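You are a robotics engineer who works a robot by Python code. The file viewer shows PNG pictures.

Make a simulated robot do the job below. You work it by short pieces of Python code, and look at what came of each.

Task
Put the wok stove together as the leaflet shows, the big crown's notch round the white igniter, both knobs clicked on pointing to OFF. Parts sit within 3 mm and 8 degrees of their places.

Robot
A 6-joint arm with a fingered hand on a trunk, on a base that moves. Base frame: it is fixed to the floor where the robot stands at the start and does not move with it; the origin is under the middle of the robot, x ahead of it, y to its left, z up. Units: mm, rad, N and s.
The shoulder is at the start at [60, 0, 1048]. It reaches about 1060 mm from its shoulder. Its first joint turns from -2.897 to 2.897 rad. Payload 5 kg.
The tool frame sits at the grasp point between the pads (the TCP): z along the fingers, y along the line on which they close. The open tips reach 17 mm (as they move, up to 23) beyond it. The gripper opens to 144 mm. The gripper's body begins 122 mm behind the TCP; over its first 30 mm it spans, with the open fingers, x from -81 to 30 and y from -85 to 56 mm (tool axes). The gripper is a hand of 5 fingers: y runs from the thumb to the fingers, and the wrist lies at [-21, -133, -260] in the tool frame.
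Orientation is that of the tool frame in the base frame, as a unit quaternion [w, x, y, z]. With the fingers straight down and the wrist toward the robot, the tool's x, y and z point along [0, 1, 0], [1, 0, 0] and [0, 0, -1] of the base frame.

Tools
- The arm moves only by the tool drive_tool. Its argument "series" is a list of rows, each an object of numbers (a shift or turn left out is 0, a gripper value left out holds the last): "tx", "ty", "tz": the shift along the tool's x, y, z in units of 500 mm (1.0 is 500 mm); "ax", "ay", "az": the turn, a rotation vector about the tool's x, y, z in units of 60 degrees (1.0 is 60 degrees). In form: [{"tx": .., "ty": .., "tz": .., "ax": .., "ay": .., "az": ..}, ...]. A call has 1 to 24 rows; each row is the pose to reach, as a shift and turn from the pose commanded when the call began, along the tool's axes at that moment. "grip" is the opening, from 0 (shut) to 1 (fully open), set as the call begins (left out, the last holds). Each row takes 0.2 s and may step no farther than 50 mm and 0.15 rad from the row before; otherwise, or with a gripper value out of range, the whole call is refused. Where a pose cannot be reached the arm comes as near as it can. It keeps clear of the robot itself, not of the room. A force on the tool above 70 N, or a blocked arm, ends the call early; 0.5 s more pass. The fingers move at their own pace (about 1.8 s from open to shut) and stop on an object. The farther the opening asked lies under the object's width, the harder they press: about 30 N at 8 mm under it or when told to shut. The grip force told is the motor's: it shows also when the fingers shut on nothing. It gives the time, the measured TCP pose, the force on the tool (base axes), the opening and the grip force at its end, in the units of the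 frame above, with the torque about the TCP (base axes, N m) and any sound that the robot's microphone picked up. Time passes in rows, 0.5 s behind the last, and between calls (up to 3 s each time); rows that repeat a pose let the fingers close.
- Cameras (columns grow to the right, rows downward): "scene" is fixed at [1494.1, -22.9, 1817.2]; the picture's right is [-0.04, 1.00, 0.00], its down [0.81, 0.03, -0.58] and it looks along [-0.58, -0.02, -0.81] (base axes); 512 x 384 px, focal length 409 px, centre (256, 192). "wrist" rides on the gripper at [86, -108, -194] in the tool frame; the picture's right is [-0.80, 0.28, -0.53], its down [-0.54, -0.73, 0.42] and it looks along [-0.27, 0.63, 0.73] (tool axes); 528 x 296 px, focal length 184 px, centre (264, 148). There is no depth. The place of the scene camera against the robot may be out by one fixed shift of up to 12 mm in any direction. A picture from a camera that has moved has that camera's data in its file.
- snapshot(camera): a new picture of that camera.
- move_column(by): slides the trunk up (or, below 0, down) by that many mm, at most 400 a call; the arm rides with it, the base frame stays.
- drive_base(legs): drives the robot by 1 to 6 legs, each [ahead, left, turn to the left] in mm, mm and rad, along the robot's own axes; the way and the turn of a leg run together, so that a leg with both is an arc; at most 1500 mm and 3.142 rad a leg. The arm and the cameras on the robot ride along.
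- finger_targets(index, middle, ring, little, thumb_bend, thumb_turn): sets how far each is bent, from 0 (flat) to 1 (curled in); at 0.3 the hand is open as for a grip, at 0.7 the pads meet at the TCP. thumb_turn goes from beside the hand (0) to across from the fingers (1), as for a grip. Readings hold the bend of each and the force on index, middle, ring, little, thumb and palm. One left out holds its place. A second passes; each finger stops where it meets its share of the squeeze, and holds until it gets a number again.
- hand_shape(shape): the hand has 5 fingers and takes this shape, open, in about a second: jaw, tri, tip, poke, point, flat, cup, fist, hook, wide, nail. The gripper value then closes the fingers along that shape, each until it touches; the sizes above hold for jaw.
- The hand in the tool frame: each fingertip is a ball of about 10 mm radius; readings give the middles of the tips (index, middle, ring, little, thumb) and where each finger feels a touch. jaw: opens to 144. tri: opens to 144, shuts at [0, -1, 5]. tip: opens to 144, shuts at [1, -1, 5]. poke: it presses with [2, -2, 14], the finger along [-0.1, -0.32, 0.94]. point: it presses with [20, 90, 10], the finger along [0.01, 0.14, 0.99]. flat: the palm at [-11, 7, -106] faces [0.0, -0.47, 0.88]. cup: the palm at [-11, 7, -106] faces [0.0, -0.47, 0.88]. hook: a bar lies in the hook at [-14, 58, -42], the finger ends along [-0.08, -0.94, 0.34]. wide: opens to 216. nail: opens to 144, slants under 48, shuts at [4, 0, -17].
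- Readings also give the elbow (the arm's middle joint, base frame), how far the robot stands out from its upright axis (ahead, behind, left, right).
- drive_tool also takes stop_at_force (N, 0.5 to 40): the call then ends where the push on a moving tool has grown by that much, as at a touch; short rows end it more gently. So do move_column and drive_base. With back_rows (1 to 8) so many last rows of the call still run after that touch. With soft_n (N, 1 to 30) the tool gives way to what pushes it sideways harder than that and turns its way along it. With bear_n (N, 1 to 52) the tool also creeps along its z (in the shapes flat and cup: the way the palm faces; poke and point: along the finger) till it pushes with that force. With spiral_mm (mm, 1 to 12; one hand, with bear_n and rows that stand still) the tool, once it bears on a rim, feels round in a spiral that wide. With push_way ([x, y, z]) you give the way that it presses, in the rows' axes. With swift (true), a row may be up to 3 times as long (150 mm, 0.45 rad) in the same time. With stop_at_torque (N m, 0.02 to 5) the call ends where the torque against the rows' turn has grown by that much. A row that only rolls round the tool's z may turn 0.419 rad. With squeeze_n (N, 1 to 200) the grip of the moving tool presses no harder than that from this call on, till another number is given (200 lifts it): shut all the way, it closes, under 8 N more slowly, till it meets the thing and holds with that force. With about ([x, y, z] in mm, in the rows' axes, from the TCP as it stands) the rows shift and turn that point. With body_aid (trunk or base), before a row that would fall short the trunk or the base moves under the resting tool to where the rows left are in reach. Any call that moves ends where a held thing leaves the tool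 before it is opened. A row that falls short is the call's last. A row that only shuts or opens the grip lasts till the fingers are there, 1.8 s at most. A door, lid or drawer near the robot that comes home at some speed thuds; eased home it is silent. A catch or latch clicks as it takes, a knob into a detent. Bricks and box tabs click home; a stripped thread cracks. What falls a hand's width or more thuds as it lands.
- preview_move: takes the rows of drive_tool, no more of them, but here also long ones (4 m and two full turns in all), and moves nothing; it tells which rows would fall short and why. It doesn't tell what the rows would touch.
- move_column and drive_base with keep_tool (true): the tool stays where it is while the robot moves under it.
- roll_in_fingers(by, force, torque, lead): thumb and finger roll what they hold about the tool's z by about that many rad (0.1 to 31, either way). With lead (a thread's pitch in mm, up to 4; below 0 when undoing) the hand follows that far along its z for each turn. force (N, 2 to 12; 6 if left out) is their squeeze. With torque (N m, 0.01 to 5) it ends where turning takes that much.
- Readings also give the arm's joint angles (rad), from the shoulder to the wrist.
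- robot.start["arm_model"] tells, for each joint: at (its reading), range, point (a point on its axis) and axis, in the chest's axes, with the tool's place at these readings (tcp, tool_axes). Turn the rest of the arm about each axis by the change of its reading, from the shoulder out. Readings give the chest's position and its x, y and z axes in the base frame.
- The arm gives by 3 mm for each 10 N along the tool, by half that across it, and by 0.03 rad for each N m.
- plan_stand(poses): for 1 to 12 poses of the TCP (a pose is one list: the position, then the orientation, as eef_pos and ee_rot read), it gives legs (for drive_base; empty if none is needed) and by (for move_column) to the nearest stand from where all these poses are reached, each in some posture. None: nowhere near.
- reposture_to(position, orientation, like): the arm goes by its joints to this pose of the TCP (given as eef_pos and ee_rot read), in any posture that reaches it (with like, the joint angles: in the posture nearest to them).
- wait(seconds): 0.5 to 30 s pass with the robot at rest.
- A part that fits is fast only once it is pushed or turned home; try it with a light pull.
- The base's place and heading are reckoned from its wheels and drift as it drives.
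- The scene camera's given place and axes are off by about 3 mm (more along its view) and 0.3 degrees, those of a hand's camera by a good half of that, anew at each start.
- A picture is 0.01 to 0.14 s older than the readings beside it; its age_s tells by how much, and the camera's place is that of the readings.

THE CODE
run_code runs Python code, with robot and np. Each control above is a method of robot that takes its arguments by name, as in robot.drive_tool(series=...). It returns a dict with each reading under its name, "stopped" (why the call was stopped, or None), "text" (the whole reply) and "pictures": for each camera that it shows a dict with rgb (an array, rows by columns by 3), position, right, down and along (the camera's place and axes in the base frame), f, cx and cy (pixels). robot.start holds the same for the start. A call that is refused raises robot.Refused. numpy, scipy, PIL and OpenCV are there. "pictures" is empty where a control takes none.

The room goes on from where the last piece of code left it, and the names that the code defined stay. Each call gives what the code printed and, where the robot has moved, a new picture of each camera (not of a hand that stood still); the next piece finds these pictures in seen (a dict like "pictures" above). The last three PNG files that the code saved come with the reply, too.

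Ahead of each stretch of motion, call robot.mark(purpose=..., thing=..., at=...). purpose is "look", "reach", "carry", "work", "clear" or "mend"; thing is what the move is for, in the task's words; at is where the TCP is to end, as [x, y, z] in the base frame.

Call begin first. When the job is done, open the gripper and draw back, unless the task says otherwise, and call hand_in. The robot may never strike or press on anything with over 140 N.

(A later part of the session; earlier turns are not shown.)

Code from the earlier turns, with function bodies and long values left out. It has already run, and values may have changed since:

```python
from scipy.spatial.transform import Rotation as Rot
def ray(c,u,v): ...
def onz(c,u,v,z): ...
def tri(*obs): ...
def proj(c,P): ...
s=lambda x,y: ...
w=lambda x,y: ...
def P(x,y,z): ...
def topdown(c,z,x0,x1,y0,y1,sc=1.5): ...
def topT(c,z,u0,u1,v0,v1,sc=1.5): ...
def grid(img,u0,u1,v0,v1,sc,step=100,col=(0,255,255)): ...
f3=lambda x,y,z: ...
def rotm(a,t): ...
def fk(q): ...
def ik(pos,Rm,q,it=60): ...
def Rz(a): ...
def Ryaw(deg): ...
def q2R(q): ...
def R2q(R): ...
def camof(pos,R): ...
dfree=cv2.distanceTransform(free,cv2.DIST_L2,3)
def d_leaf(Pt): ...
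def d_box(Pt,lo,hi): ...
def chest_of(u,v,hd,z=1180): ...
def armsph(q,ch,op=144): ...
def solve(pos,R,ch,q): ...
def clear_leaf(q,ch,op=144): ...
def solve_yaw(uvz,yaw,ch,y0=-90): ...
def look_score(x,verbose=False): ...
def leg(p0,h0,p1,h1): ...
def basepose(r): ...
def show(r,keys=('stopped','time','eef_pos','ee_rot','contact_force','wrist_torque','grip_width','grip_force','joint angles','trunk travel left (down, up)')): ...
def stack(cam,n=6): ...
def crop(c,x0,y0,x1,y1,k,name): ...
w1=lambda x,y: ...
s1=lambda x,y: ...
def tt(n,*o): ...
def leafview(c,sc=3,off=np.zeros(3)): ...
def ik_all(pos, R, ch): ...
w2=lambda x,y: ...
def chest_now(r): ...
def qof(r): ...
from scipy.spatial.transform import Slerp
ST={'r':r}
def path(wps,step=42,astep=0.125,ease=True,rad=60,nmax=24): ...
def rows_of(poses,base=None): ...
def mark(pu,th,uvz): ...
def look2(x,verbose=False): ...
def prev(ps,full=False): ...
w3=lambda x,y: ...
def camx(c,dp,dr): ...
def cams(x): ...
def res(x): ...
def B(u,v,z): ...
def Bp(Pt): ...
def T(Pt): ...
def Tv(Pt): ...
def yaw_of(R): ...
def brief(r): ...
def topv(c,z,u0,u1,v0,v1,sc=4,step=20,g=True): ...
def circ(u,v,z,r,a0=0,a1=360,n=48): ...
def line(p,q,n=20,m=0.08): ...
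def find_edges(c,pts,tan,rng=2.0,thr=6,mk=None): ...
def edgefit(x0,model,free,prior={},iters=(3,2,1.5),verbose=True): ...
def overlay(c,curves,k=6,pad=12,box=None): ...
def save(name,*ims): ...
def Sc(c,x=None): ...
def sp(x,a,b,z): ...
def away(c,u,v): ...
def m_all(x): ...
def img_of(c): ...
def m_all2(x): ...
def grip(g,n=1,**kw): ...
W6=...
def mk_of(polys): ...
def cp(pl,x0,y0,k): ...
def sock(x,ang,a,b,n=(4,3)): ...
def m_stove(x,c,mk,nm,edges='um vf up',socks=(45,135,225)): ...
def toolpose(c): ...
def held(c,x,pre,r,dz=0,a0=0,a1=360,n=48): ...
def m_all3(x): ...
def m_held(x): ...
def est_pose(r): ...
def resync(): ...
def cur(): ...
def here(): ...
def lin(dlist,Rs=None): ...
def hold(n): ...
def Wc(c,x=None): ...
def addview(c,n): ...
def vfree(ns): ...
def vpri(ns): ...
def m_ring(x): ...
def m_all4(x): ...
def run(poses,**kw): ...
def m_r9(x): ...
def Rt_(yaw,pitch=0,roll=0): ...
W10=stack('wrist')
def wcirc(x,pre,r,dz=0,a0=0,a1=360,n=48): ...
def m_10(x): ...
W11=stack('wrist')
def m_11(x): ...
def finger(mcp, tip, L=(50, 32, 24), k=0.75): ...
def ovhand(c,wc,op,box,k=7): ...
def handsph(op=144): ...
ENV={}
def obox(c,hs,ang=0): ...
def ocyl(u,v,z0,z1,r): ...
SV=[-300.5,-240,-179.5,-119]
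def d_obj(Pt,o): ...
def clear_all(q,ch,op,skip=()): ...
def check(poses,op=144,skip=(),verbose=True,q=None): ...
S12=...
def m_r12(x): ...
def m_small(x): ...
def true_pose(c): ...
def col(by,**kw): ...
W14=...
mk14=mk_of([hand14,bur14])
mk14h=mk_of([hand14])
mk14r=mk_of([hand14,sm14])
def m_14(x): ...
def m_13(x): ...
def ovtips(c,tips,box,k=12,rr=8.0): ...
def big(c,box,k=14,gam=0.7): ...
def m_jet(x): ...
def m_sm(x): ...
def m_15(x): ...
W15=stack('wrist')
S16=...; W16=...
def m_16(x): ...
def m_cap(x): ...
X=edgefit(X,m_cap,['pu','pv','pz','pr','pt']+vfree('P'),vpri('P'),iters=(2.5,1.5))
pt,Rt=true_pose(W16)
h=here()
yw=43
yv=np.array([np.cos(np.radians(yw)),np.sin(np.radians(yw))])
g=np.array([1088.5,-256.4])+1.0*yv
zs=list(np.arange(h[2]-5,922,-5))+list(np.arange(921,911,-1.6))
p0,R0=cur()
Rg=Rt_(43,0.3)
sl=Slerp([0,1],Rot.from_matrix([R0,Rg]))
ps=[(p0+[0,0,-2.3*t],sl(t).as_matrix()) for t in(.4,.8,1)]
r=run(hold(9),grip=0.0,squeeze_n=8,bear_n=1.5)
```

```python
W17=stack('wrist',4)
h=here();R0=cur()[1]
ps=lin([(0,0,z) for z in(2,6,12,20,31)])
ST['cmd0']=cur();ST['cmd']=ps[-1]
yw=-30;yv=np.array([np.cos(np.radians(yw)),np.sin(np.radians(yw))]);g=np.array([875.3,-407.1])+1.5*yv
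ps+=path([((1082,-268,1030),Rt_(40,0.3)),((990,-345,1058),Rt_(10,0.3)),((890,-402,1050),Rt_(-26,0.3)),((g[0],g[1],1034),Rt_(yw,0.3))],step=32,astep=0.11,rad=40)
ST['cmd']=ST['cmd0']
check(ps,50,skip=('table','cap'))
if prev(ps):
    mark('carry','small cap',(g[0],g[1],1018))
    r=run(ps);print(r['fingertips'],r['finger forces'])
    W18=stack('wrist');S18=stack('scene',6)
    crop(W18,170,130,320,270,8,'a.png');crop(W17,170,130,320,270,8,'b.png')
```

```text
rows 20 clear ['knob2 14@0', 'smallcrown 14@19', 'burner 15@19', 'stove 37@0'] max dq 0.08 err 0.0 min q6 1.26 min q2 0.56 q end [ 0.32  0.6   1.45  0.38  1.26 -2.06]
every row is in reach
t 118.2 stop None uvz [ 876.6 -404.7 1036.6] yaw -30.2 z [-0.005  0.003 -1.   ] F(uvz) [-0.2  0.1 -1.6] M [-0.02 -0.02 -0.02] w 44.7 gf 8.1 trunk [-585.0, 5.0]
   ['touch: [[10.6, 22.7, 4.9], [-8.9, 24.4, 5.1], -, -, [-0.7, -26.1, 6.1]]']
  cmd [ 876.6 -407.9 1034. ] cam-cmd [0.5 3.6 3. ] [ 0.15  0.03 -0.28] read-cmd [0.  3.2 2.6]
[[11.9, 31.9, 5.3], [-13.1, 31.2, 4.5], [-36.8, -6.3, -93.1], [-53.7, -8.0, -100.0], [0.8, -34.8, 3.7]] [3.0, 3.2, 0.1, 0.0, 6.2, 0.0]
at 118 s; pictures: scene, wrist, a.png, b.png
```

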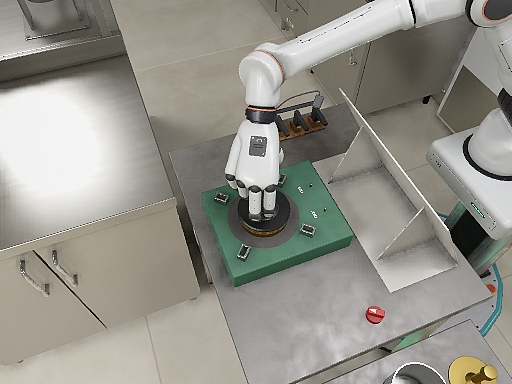

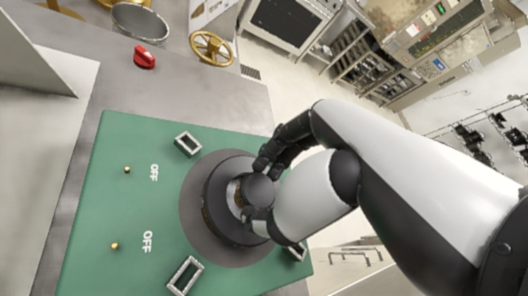

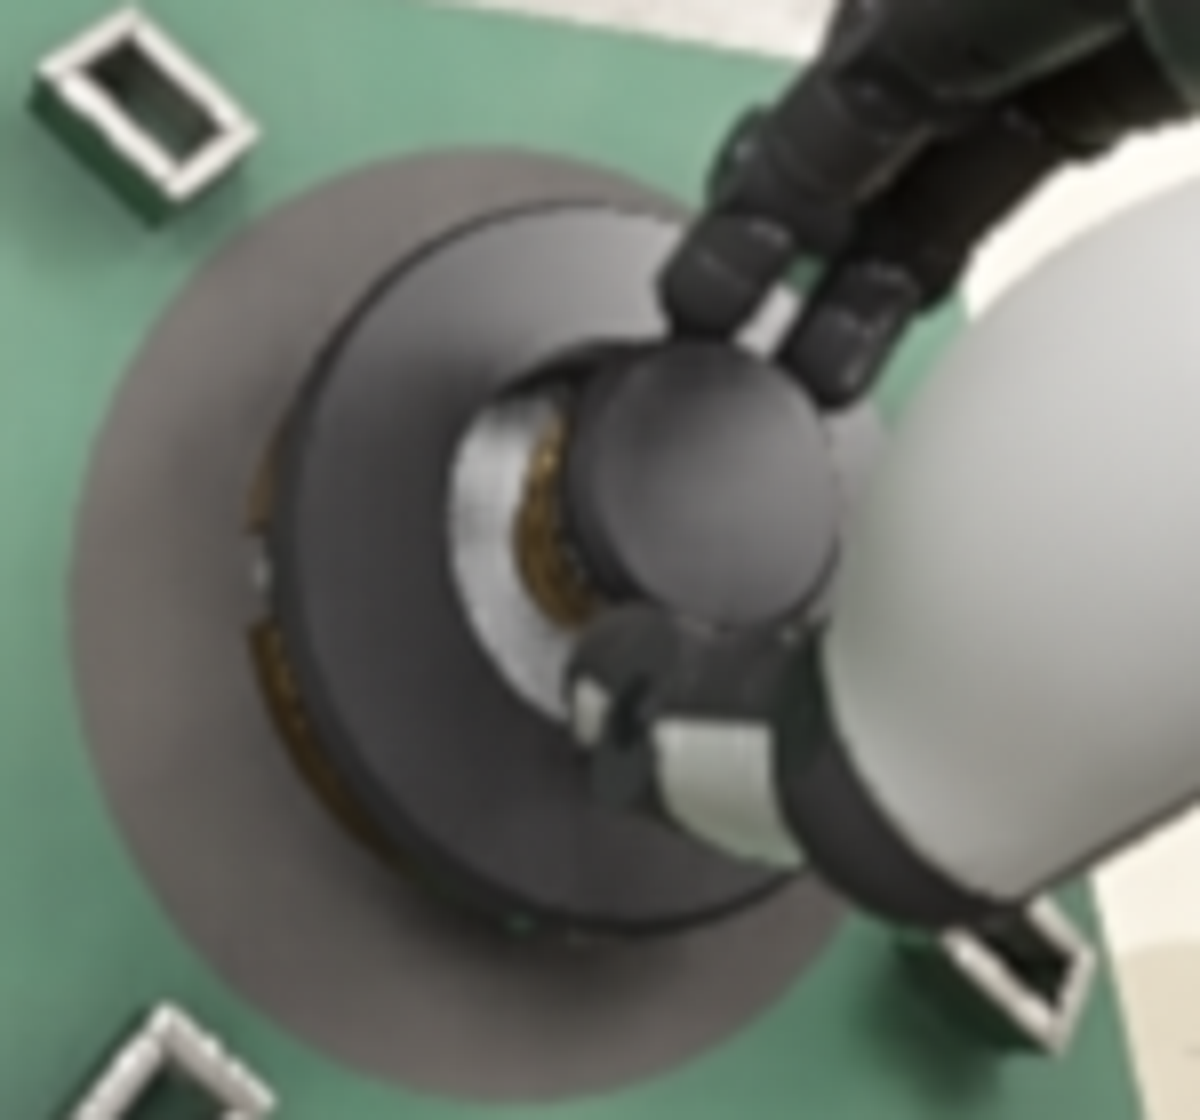

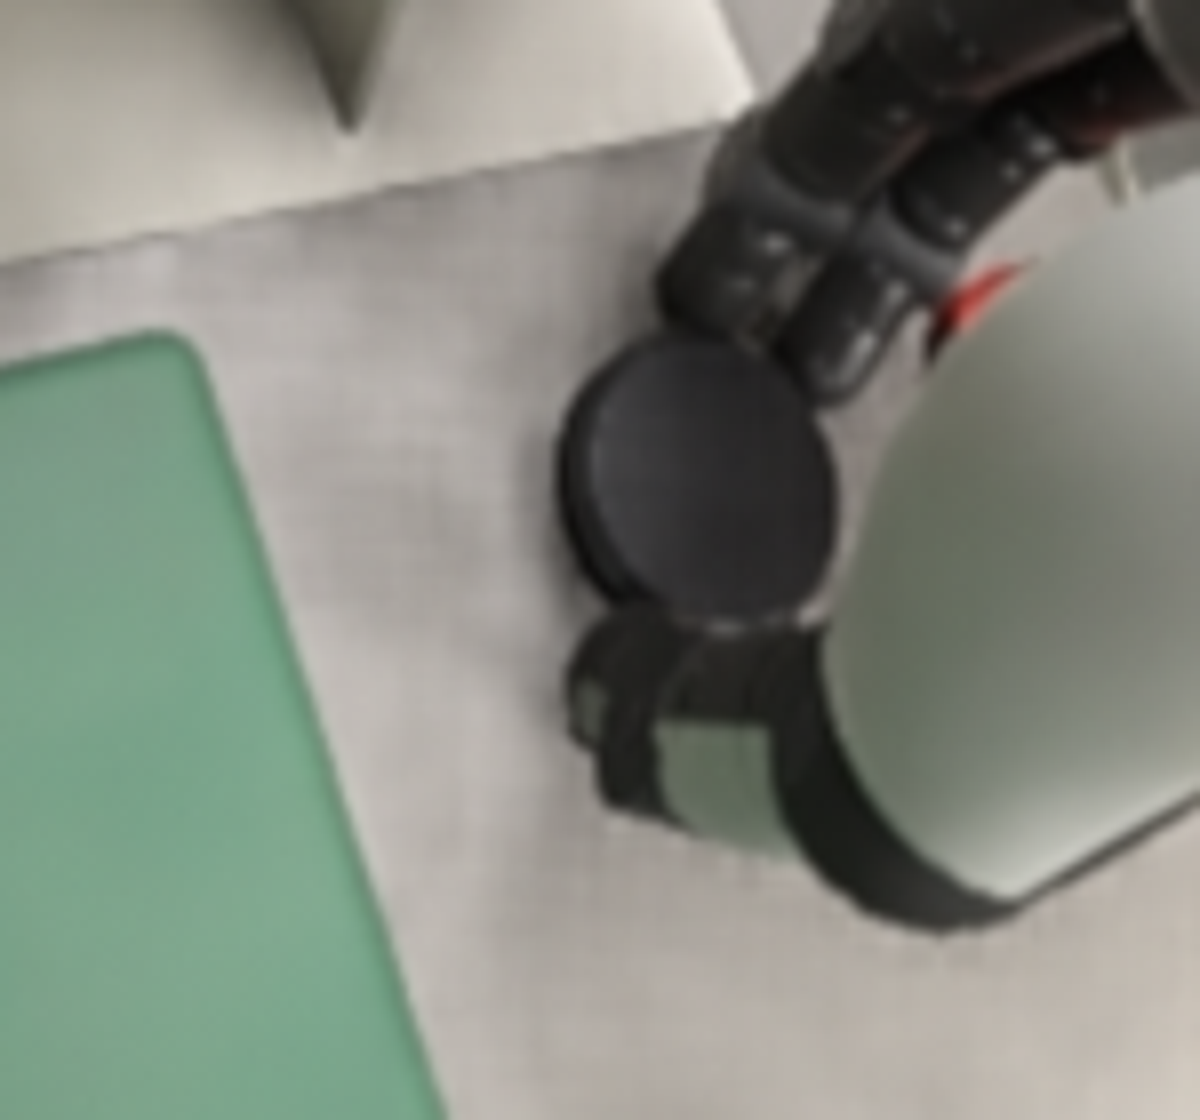

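```python
addview(W17,'Q');addview(W18,'R')
def m_17(x):
    G=Wc(W17,x);a=away(G,x['Nu'],x['Nv'])
    return [('o',G,wcirc(x,'N',x['pr'],0,a-90,a+90,30),mk14h+2.5),('b',G,wcirc(x,'N',x['pr'],-x['pt'],a+100,a+260,24),mk14h)]
X.update(Nu=1088.5,Nv=-256.4,Nz=912.3,Na=0,Nb=0)
X=edgefit(X,m_17,['Nu','Nv'],{},iters=(3,2,1.5));X2=edgefit(X,m_17,['Nu','Nv','Nz'],{},iters=(1.5,))
p_,Rt=toolpose(W17);inh=Rt.T@(B(X['Nu'],X['Nv'],X['Nz'])-p_);print('in hand',inh,T(p_))
X.update(Pu=875.3,Pv=-407.1,Pz=1008,Pa=0,Pb=0)
def m_18(x):
    G=Wc(W18,x);a=away(G,x['Pu'],x['Pv'])
    L=m_stove(x,G,mk14,'R',edges='',socks=(45,135))
    L+=[('sb',G,wcirc(x,'P',x['mro'],-x['mt'],a+140,a+215,10),mk14h+1)]
    return L
X=edgefit(X,m_18,['Pz']+vfree('R'),vpri('R'),iters=(2,1.5))
p_,Rt=true_pose(W18);cc=T(p_+Rt@inh);print('tcp',T(p_),'cap',cc)
X.update(Nu=cc[0],Nv=cc[1],Nz=cc[2])
def m_18c(x):
    G=Wc(W18,x);a=away(G,x['Nu'],x['Nv'])
    return [('o',G,wcirc(x,'N',x['pr'],0,a-90,a+90,30),mk14h+2.5),('b',G,wcirc(x,'N',x['pr'],-x['pt'],a+100,a+260,24),mk14h)]
save('a.png',overlay(Wc(W17),[m[2] for m in m_17(X2)],14,box=(225,160,285,220)),overlay(Wc(W18),[m[2] for m in m_18c(X)]+[m_18(X)[-1][2],wcirc(X,'P',18,-26.8,60,180,12)],14,box=(225,160,285,220)))
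X2=edgefit(X,m_18c,['Nu','Nv'],{},iters=(1.2,))
```

```text
Nu=1087.61(0.14)  Nv=-256.97(0.19)
o:16 0.12/0.39  b:15 0.17/0.10
Nu=1088.80(0.44)  Nv=-256.94(0.16)  Nz=910.37(0.66)
o:16 -0.08/0.37  b:15 0.01/0.10
in hand [ 1.731 -1.297  5.147] [1089.74  -257.338  917.447]
Pz=1008.28(0.49)  R_x=-1.52(0.32)  R_y=-1.54(0.35)  R_z=0.54(0.24)  R_a=-0.03(0.07)  R_b=-0.00(0.07)  R_c=0.18(0.05)
Rdisc:36 -0.09/0.12  Rko45:12 0.03/0.14  Rki45:14 0.04/0.11  Rko135:10 -0.25/0.16  Rki135:14 0.12/0.19  sb:10 0.07/0.48
tcp [ 875.025 -405.056 1037.515] cap [ 874.744 -402.883 1032.379]
Nu=874.42(0.16)  Nv=-402.88(0.16)
o:22 0.03/0.25  b:4 0.12/0.47
at 118 s; pictures: a.png
```

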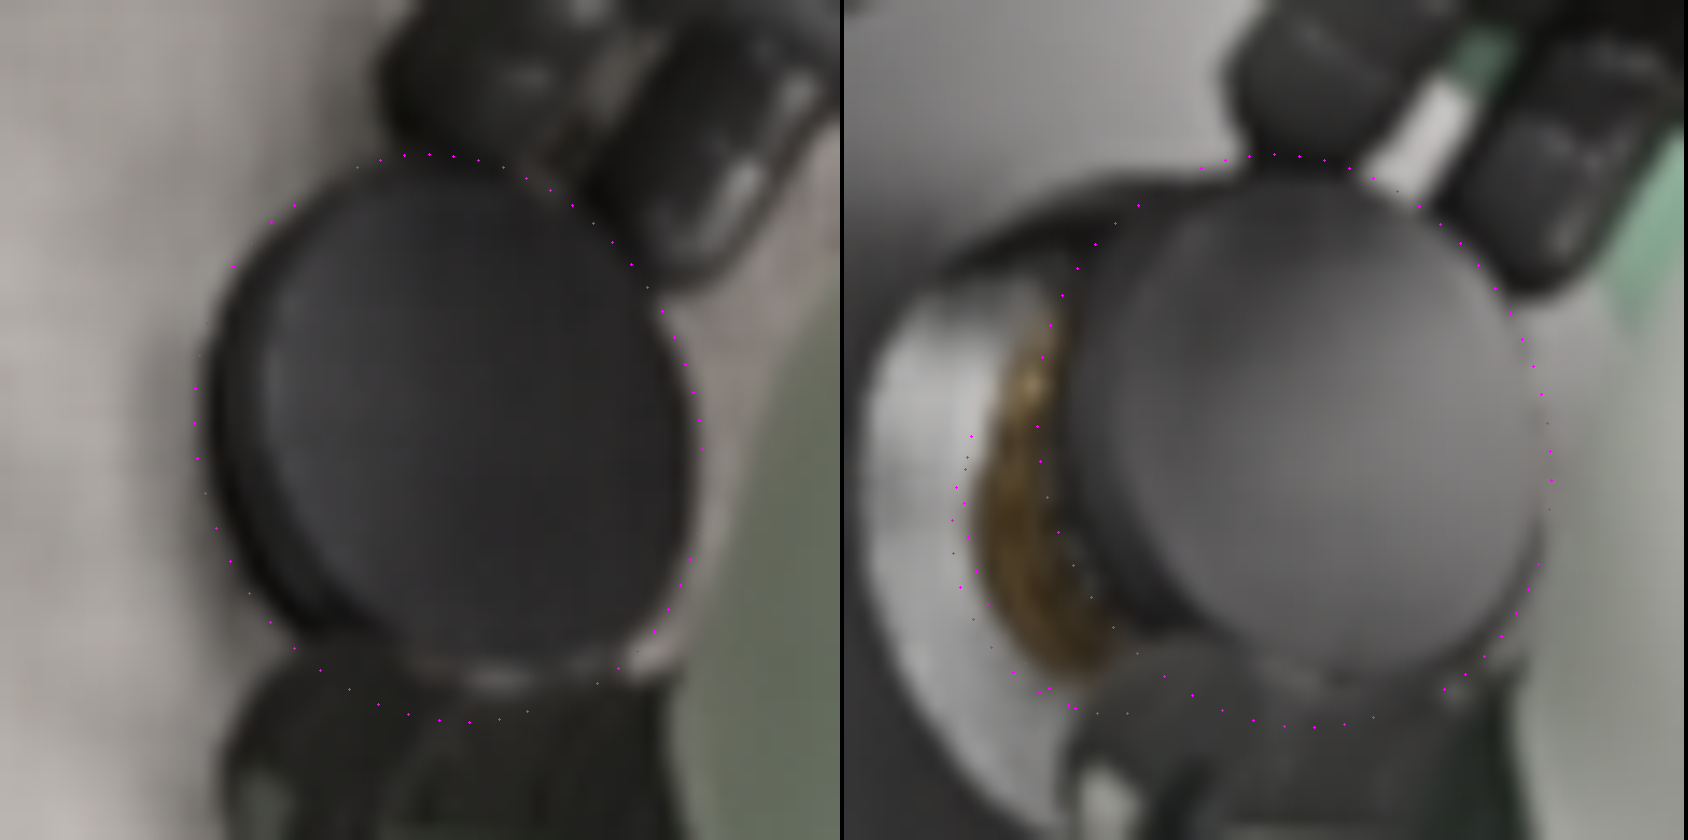

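```python
pt,Rt=true_pose(W18);ST['cmd']=(pt,Rt)
d=np.array([0.3,-3.7])
dl=[(d[0]*.6,d[1]*.6,-2),(d[0],d[1],-5)]+[(d[0],d[1],-z) for z in (8,10,12,13.5,15,16.5,18,19.5,21)]
r=run(lin(dl),stop_at_force=2.5);print(r['fingertips'],r['finger forces'])
W19=stack('wrist');crop(W19,170,130,320,270,8,'a.png')
```

```text
t 119.7 stop stopped in row 5: the force on the tool changed by as much as was asked; the commanded pose now lies on the row's line, as far along as the tool got uvz [ 876.2 -410.6 1027.5] yaw -30.3 z [-0.007  0.002 -1.   ] F(uvz) [0.4 1.4 0. ] M [ 0.   -0.04  0.01] w 44.7 gf 7.8 trunk [-585.0, 5.0]
   ['touch: [[9.9, 23.9, 5.2], [-7.2, 23.5, 5.4], -, -, [-0.5, -26.0, 6.1]]', "stopped in row 5: the force on the tool changed by as much as was asked; the commanded pose now lies on the row's line, as far along as the tool got"]
  cmd [ 875.3 -408.8 1016.5] cam-cmd [ 0.4 -1.4 11.6] [-0.17  0.01 -0.14] read-cmd [ 0.8 -1.9 11. ]
[[11.9, 31.9, 5.3], [-11.9, 31.1, 5.0], [-36.8, -6.3, -93.1], [-51.6, -8.4, -99.5], [0.8, -34.8, 3.7]] [3.5, 4.4, 0.1, 0.0, 6.8, 0.0]
at 120 s; pictures: scene, wrist, a.png
```

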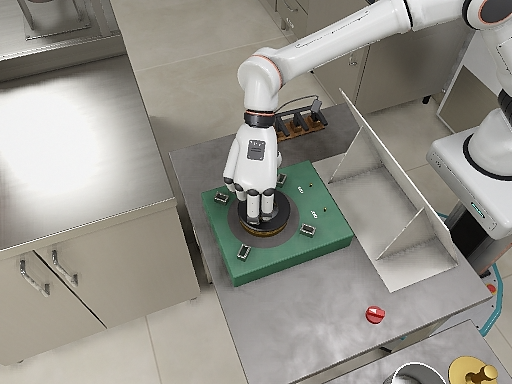

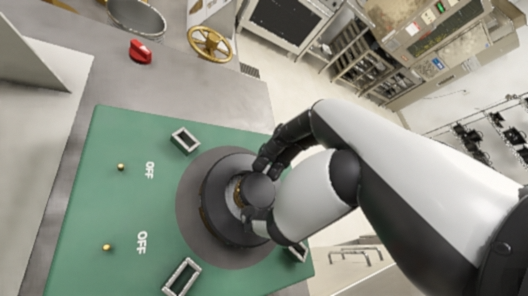

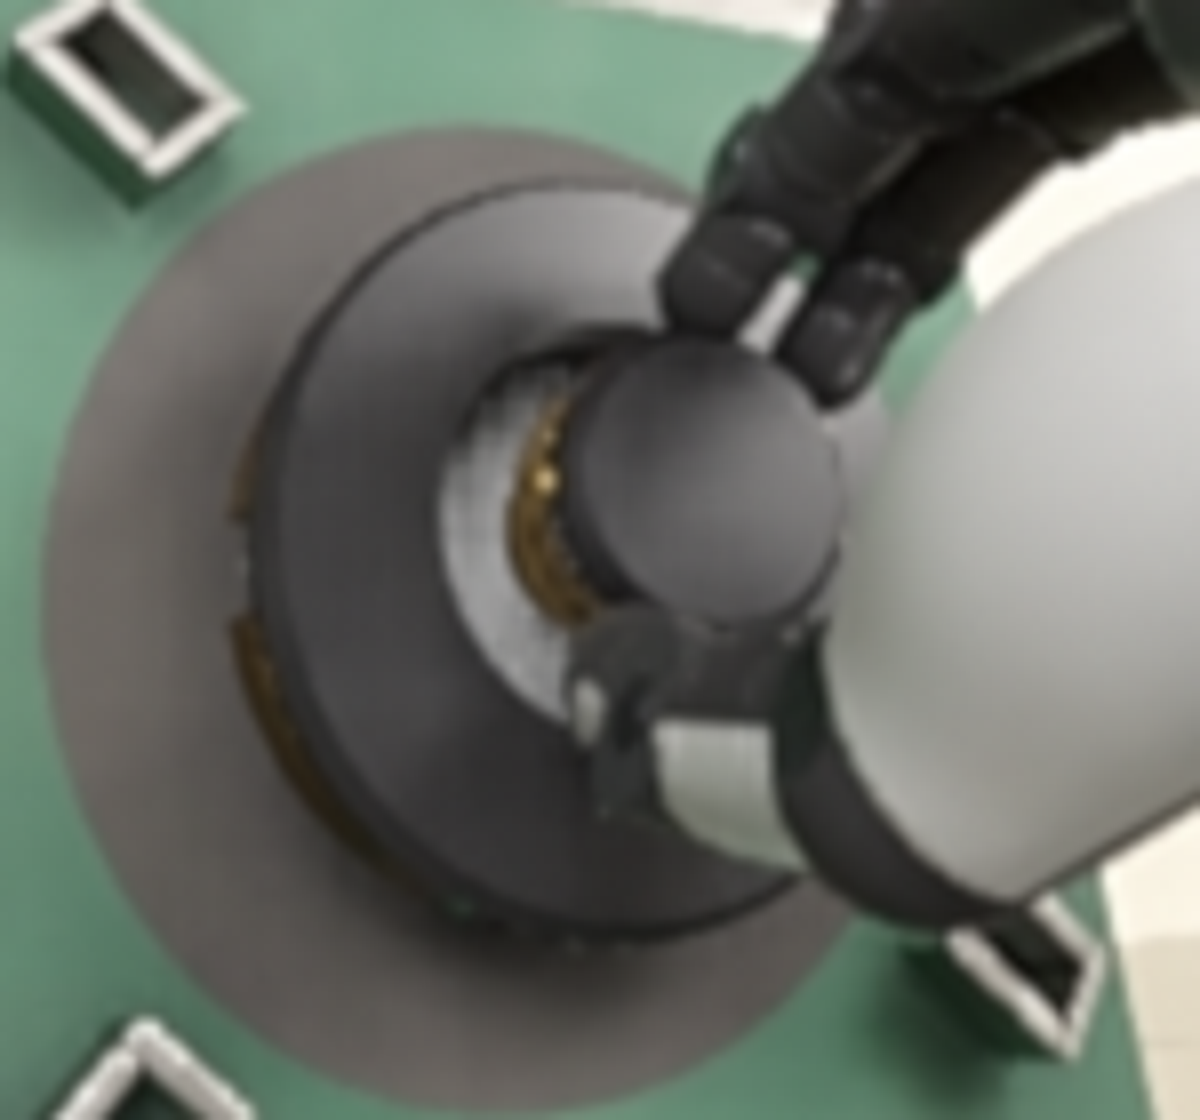

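```python
addview(W19,'T')
def mv(c,mk,socks=(45,135)):
    return lambda x:m_stove(x,Wc(c,x),mk,c['nm'],edges='',socks=socks)
X=edgefit(X,mv(W19,mk14),vfree('T'),vpri('T'),iters=(2,1.5))
p_,Rt=true_pose(W19);cc=T(p_+Rt@inh);print('tcp',T(p_),'cap',cc)
X.update(Nu=cc[0],Nv=cc[1],Nz=cc[2])
def m_19c(x):
    G=Wc(W19,x);a=away(G,x['Nu'],x['Nv'])
    return [('o',G,wcirc(x,'N',x['pr'],0,a-90,a+90,30),mk14h+2.5),('b',G,wcirc(x,'N',x['pr'],-x['pt'],a+100,a+260,24),mk14h)]
X2=edgefit(X,m_19c,['Nu','Nv'],{},iters=(1.2,))
S19=stack('scene',6)
X.update(Pu=875.2,Pv=-407,Pz=1008)
save('a.png',overlay(Wc(W19),[m[2] for m in m_19c(X)]+[wcirc(X,'P',23,-12.5,60,180,12),wcirc(X,'P',23,0,60,180,12),wcirc(X,'P',18,-26.8,60,180,12)],16,box=(225,160,285,220)),big(S19,(245,185,285,230),16))
```

```text
T_x=-0.33(0.29)  T_y=-0.12(0.27)  T_z=0.36(0.22)  T_a=-0.02(0.06)  T_b=-0.02(0.06)  T_c=0.01(0.04)
Tdisc:36 -0.04/0.12  Tko45:14 -0.01/0.11  Tki45:14 0.07/0.06  Tko135:8 -0.29/0.13  Tki135:13 0.11/0.12
tcp [ 875.378 -410.154 1028.459] cap [ 875.101 -407.998 1023.316]
Nu=875.13(0.18)  Nv=-408.27(0.16)
o:24 -0.13/0.37  b:6 -0.24/0.35
at 120 s; pictures: a.png
```

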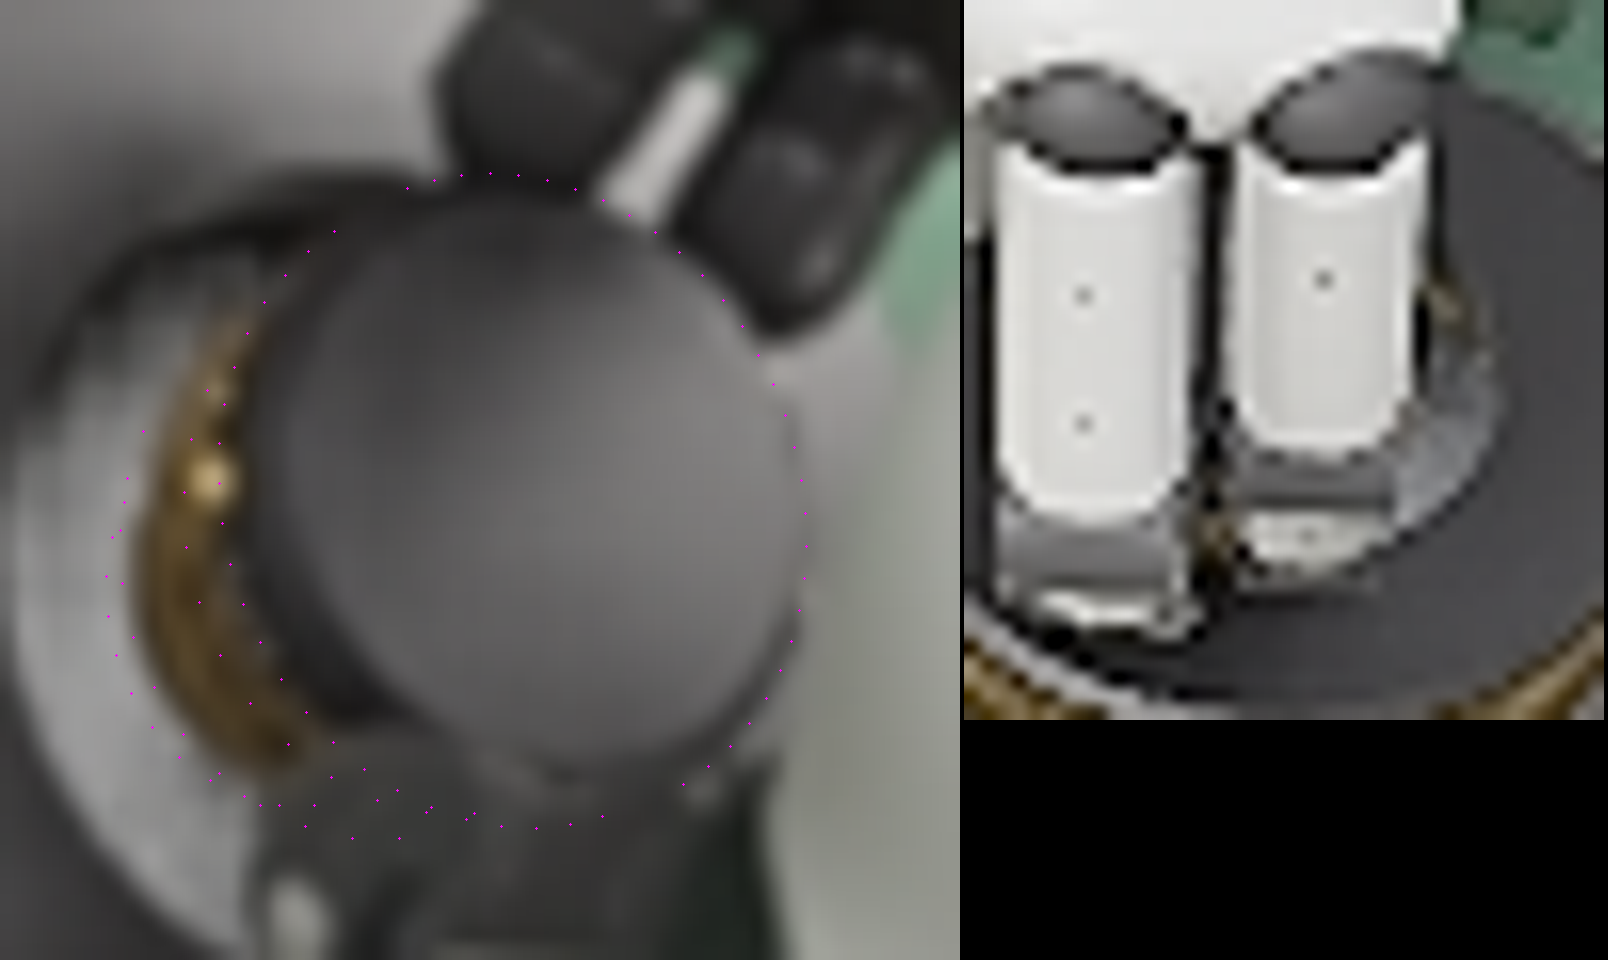

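```python
pt,Rt=true_pose(W19);ST['cmd']=(pt,Rt)
d=np.array([-0.2,1.7])
dl=[(d[0]*.7,d[1]*.7,0.2),(d[0],d[1],0)]+[(d[0],d[1],-z) for z in (1,2.5,4,5.5,7,8.5,10,11.5)]
r=run(lin(dl),stop_at_force=3);print(r['fingertips'],r['finger forces'])
W19=stack('wrist');crop(W19,170,130,320,270,8,'a.png')
addview(W19,'T2');X=edgefit(X,mv(W19,mk14),vfree(['T2']),vpri(['T2']),iters=(2,1.5),verbose=False)
p_,Rt=true_pose(W19);cc=T(p_+Rt@inh);print('tcp',T(p_),'cap',cc)
```

```text
t 121.9 stop stopped in row 8: the force on the tool changed by as much as was asked; the commanded pose now lies on the row's line, as far along as the tool got uvz [ 876.5 -408.8 1022.1] yaw -30.2 z [-0.007  0.002 -1.   ] F(uvz) [0.4 0.7 0.4] M [ 0.02 -0.05  0.02] w 45.0 gf 8.2 trunk [-585.0, 5.0]
   ['touch: [[10.6, 24.8, 6.9], [-7.2, 23.5, 5.1], -, -, [-0.8, -26.0, 7.2]]', "stopped in row 8: the force on the tool changed by as much as was asked; the commanded pose now lies on the row's line, as far along as the tool got"]
  cmd [ 875.2 -408.5 1017. ] cam-cmd [0.3 0.3 5.1] [0.04 0.07 0.01] read-cmd [ 1.3 -0.4  5.1]
[[11.9, 31.9, 5.3], [-11.9, 31.1, 5.0], [-36.8, -6.3, -93.1], [-51.6, -8.4, -99.5], [-0.1, -34.5, 3.6]] [4.0, 4.6, 0.1, 0.0, 7.0, 0.1]
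tcp [ 875.081 -408.41  1023.341] cap [ 874.8   -406.255 1018.198]
at 122 s; pictures: scene, wrist, a.png
```

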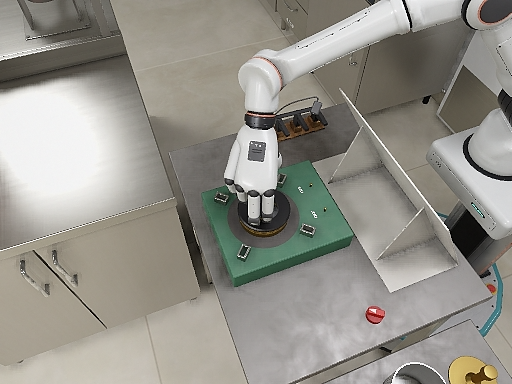

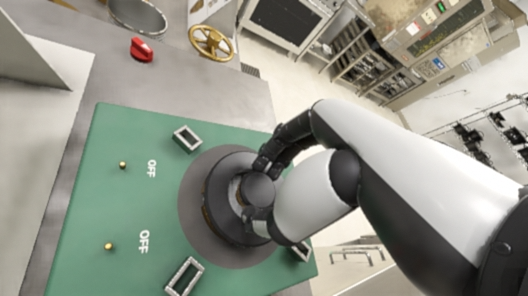

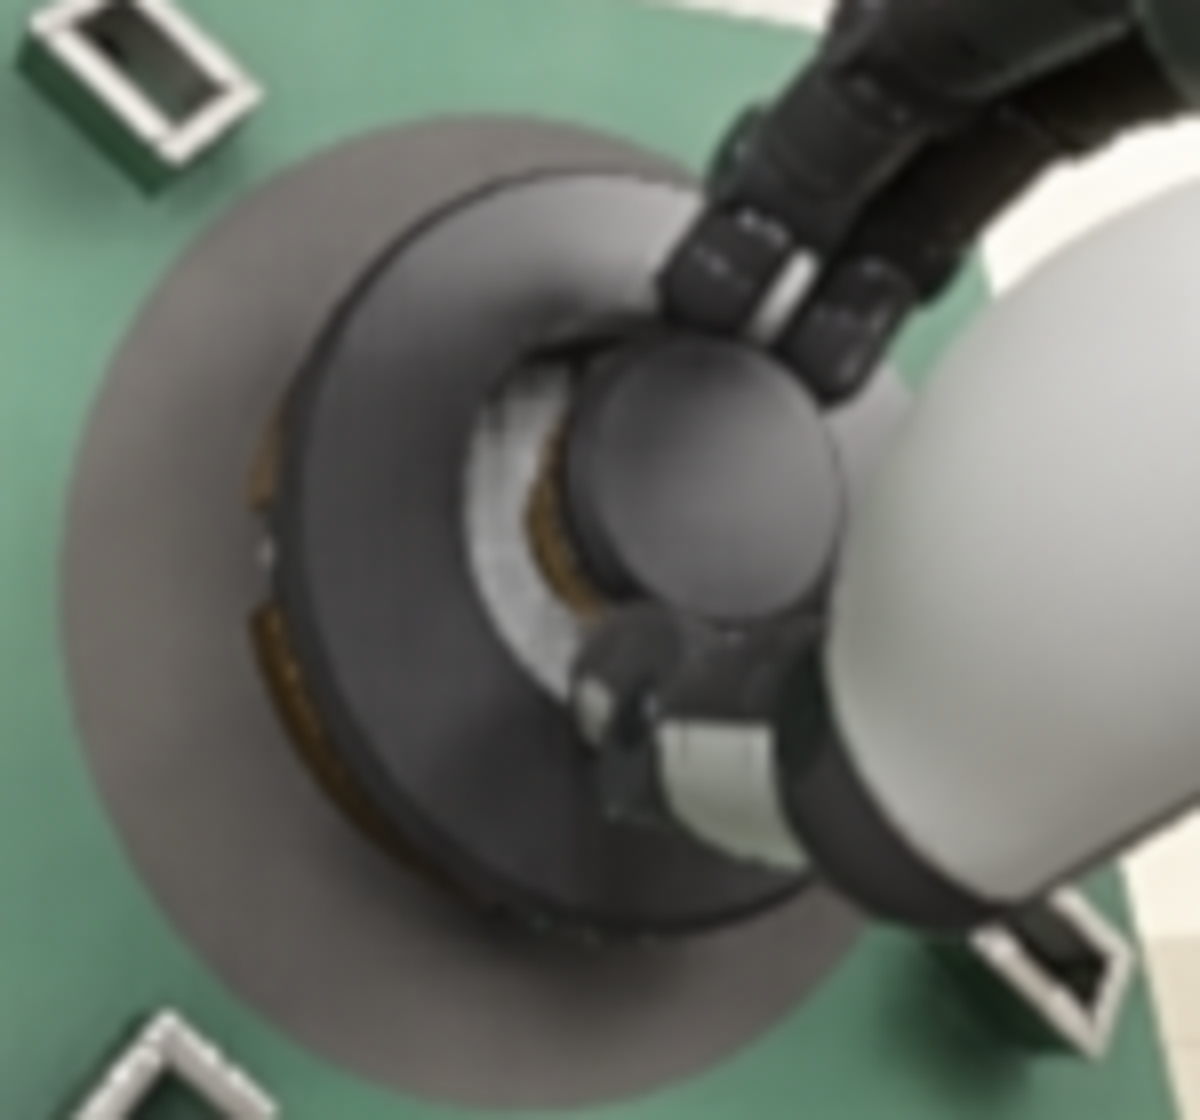

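```python
ENV['smallcrown']=ocyl(875.2,-407,980,1017,25.6);ENV.pop('cap')
for i,v in enumerate(SV):
    ENV['blk%d'%i]=obox((581,v,912),(19,13,11));ENV['post%d'%i]=obox((580.5,v,937),(12,6,33.5));ENV['arm%d'%i]=obox((608,v,962),(40,6,8))
def pathfrom(pre,wps,**kw):
    c0=cur();ST['cmd']=pre[-1];out=pre+path(wps,**kw);ST['cmd']=c0;return out
h=here();R0=cur()[1]
ps=pathfrom(lin([(0,0,0),(0,0,0.5),(0,0,3)]),[((h[0],h[1],1056),R0),((690,-340,1065),Ryaw(-72)),((590,-300,1045),Ryaw(-89)),((586.5,SV[0],1003),Ryaw(-90))],rad=40)
qs=check(ps,72,skip=('smallcrown','burner'))
check([(B(586.5,SV[0],z),Ryaw(-90)) for z in(990,967)],32,skip=('post0','arm0'),q=qs[-1])
if prev(ps):
    mark('clear','small cap',(h[0],h[1],1055))
    r=run(ps,grip=72/144)
    W20=stack('wrist');S20=stack('scene',8)
    crop(W20,100,100,340,296,6,'a.png');crop(S20,210,160,320,260,10,'b.png')
```

```text
rows 14 clear ['post1 20@13', 'arm1 20@13', 'stove 37@0', 'post0 38@13'] max dq 0.07 err 0.0 min q6 0.69 min q2 0.37 q end [ 0.77  0.45  1.76  0.66  0.69 -1.57]
rows 2 clear ['post1 8@1', 'arm1 8@1', 'leaf 29@1', 'blk0 30@1'] max dq 0.07 err 0.0 min q6 0.64 min q2 0.47 q end [ 0.77  0.51  1.78  0.76  0.64 -1.66]
every row is in reach
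t 126.8 stop None uvz [ 585.8 -301.1 1003.9] yaw -89.5 z [-0.002  0.    -1.   ] F(uvz) [0.1 0.5 0.5] M [ 0.01  0.03 -0.03] w 72.2 gf 0.0 trunk [-585.0, 5.0]
  cmd [ 586.5 -299.1 1003. ] cam-cmd [-0.4 -2.   0.7] [-0.04 -0.04  0.32] read-cmd [-0.7 -2.   0.9]
at 127 s; pictures: scene, wrist, a.png, b.png
```

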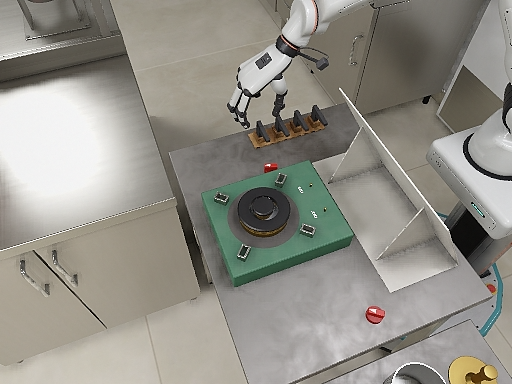

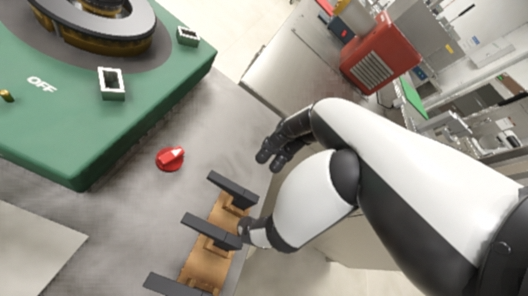

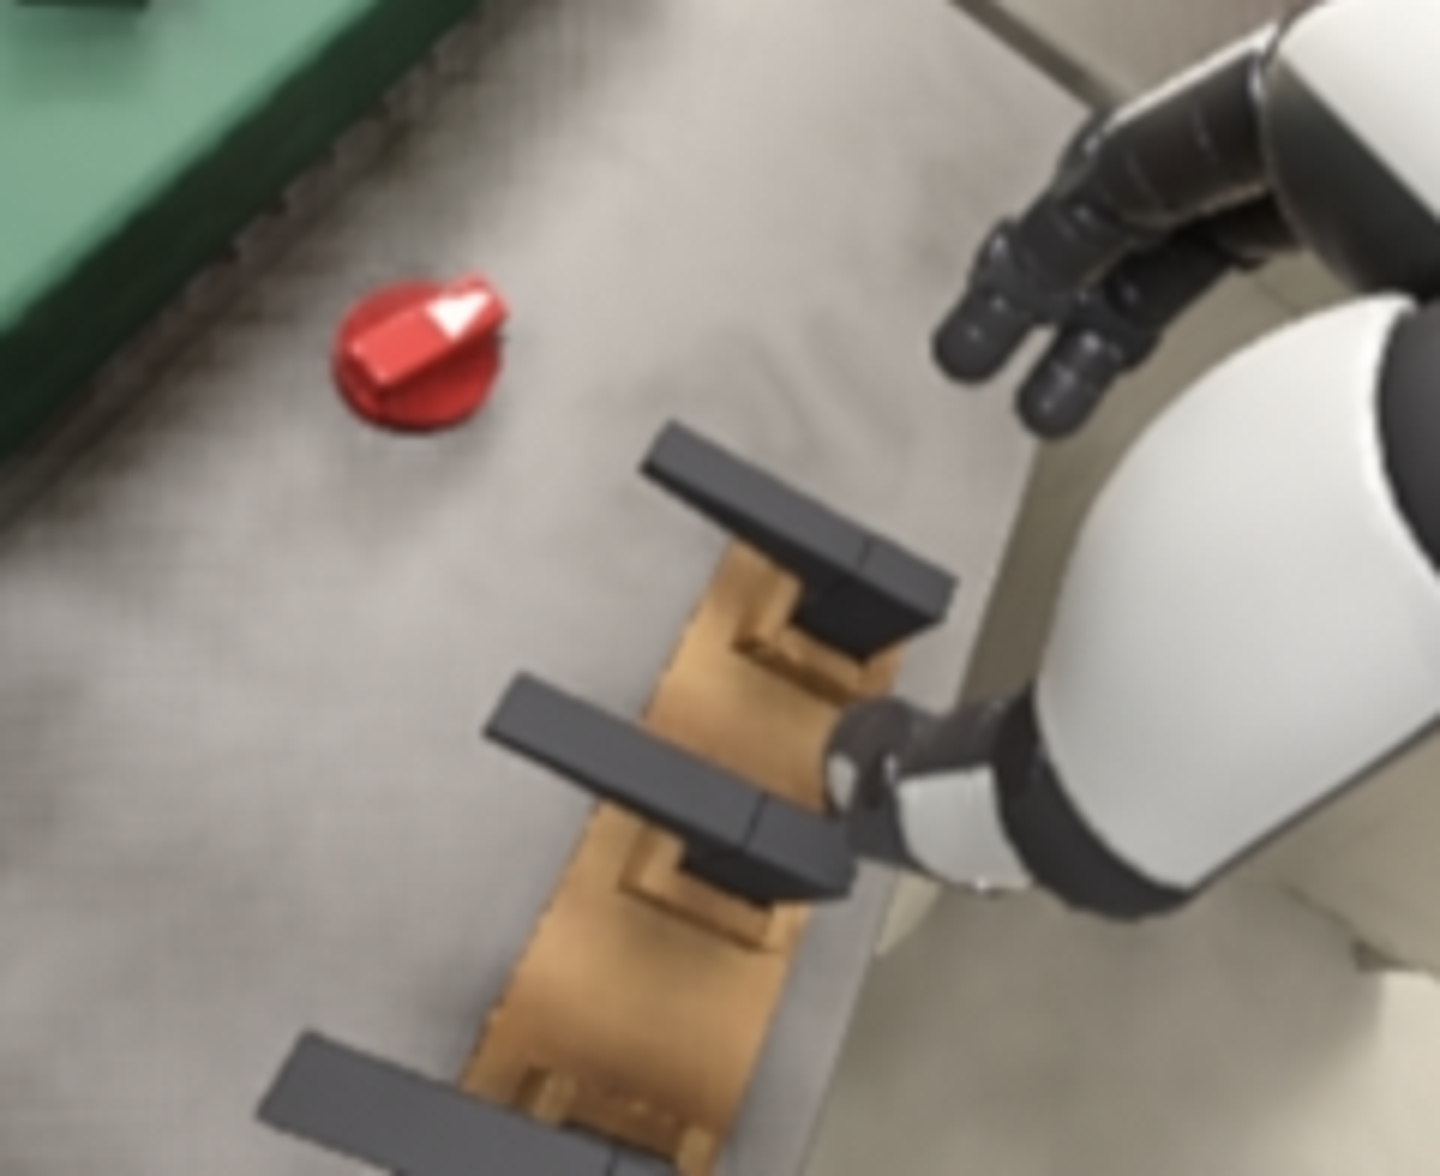

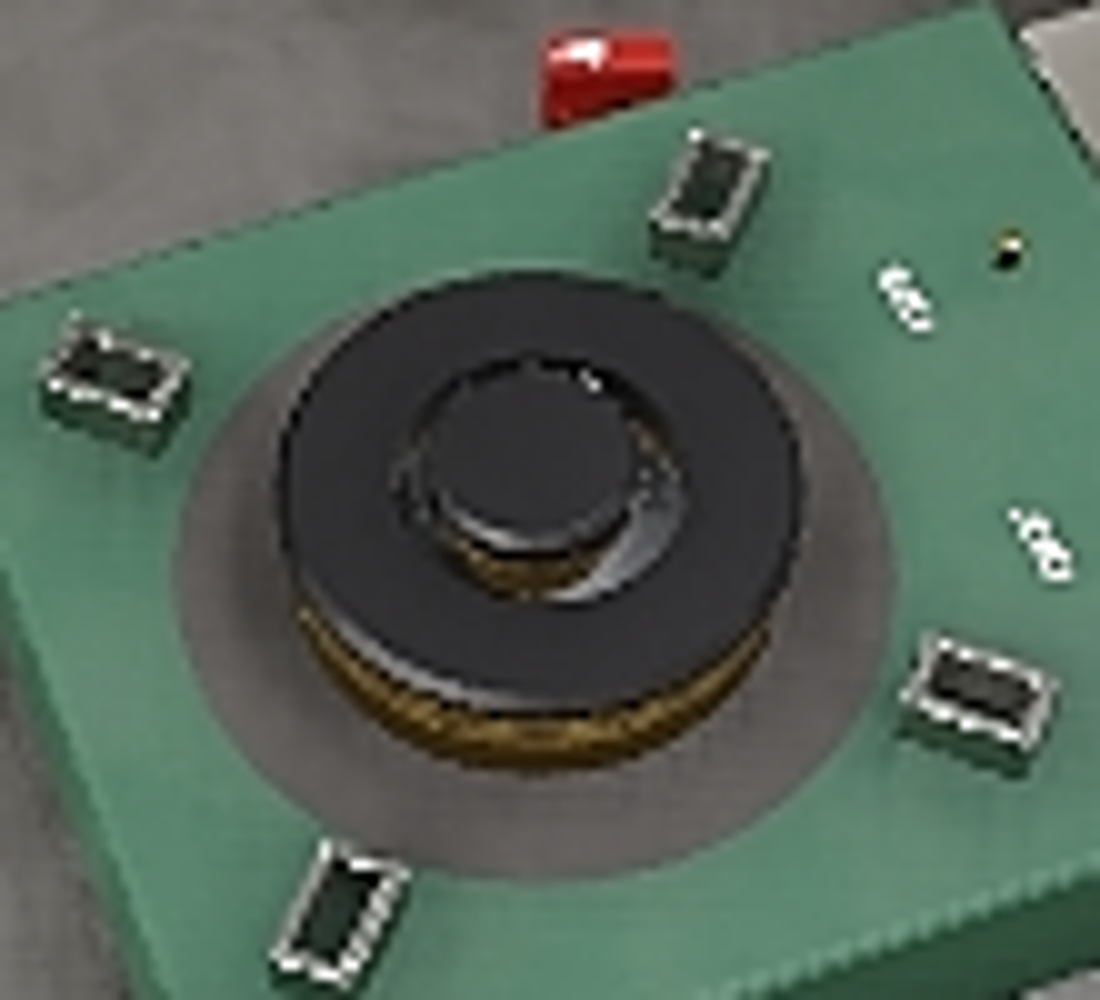

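```python
addview(W20,'U')
def m_20(x):
    G=Wc(W20,x)
    return [('Ud',G,circ(x['bu'],x['bv'],x['bz'],x['rd'],125,235,24),dfree)]+[('Uk%d'%a,G,sock(x,a,x['ka'],x['kb']),dfree) for a in(135,225)]+[('Uki',G,sock(x,135,x['kc'],x['kd']),dfree)]
X=edgefit(X,m_20,vfree('U'),vpri('U'),iters=(2,1.5))
def ringS(S_):
    def m(x):
        S=Sc(S_,x);a=away(S,x['Qu'],x['Qv'])
        return [('So',S,wcirc(x,'Q',x['rro'],0,a-100,a+100,30),None),('Sb',S,wcirc(x,'Q',x['rro'],-5.5,a+170,a+235,12),None)]
    return m
for S_ in(S12,S16,S20):
    x=dict(X);x.update(Qu=875.5,Qv=-407.4,Qz=1003,Qa=0,Qb=0);x=edgefit(x,ringS(S_),['Qu','Qv'],{},iters=(2,1.5))
def ringW(c):
    def m(x):
        G=Wc(c,x);a=away(G,x['Qu'],x['Qv'])
        return [('ro',G,wcirc(x,'Q',x['rro'],0,a-90,a+90,40),mk14r),('ri',G,wcirc(x,'Q',x['rri'],0,a+110,a+250,24),mk14r),('rob',G,wcirc(x,'Q',x['rro'],-5.5,a+95,a+265,30),mk14r)]
    return m
for c in(W14,W15,W18,W19):
    if 'nm' not in c:addview(c,'V');X=edgefit(X,mv(c,mk14),vfree('V'),vpri('V'),iters=(2,1.5),verbose=False)
    x=dict(X);x.update(Qu=875.5,Qv=-407.4,Qz=1003,Qa=0,Qb=0);x=edgefit(x,ringW(c),['Qu','Qv'],{},iters=(3,2,1.5))
x=dict(X);x.update(Qu=875.5,Qv=-407.4,Qz=1003,Qa=0,Qb=0)
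save('a.png',overlay(Wc(W20),[wcirc(x,'Q',62.55,0,n=90),wcirc(x,'Q',62.55,-5.5,110,250),circ(875.57,-407.44,970,60.1,110,250)],9,box=(10,0,180,75)))
save('b.png',big(S12,(232,182,296,242),12,.6),big(S20,(232,182,296,242),12,.6))
```

```text
U_x=-2.29(0.51)  U_y=0.94(0.40)  U_z=0.32(0.53)  U_a=-0.09(0.10)  U_b=-0.03(0.07)  U_c=0.00(0.06)
Ud:22 0.01/0.22  Uk135:14 -0.06/0.22  Uk225:12 0.43/0.51  Uki:14 -0.01/0.16
Qu=876.39(0.23)  Qv=-408.29(0.22)
So:30 -0.04/0.14  Sb:8 -0.04/0.83
Qu=874.38(0.23)  Qv=-405.71(0.30)
So:26 0.03/0.44  Sb:9 0.06/0.49
Qu=874.43(0.20)  Qv=-405.77(0.21)
So:29 -0.01/0.14  Sb:11 0.07/0.44
Qu=874.75(0.17)  Qv=-407.53(0.12)
ro:10 0.87/0.36  ri:18 -0.07/0.33  rob:18 -0.09/0.44
Qu=873.90(0.20)  Qv=-406.04(0.12)
ro:9 0.71/0.28  ri:14 -0.07/0.42  rob:14 0.09/0.58
Qu=873.27(0.18)  Qv=-404.80(0.11)
ro:7 0.95/0.33  ri:17 -0.00/0.27  rob:14 -0.30/0.35
Qu=872.60(0.19)  Qv=-405.26(0.13)
ro:7 0.75/0.16  ri:13 0.07/0.21  rob:15 -0.20/0.60
at 127 s; pictures: a.png, b.png
```

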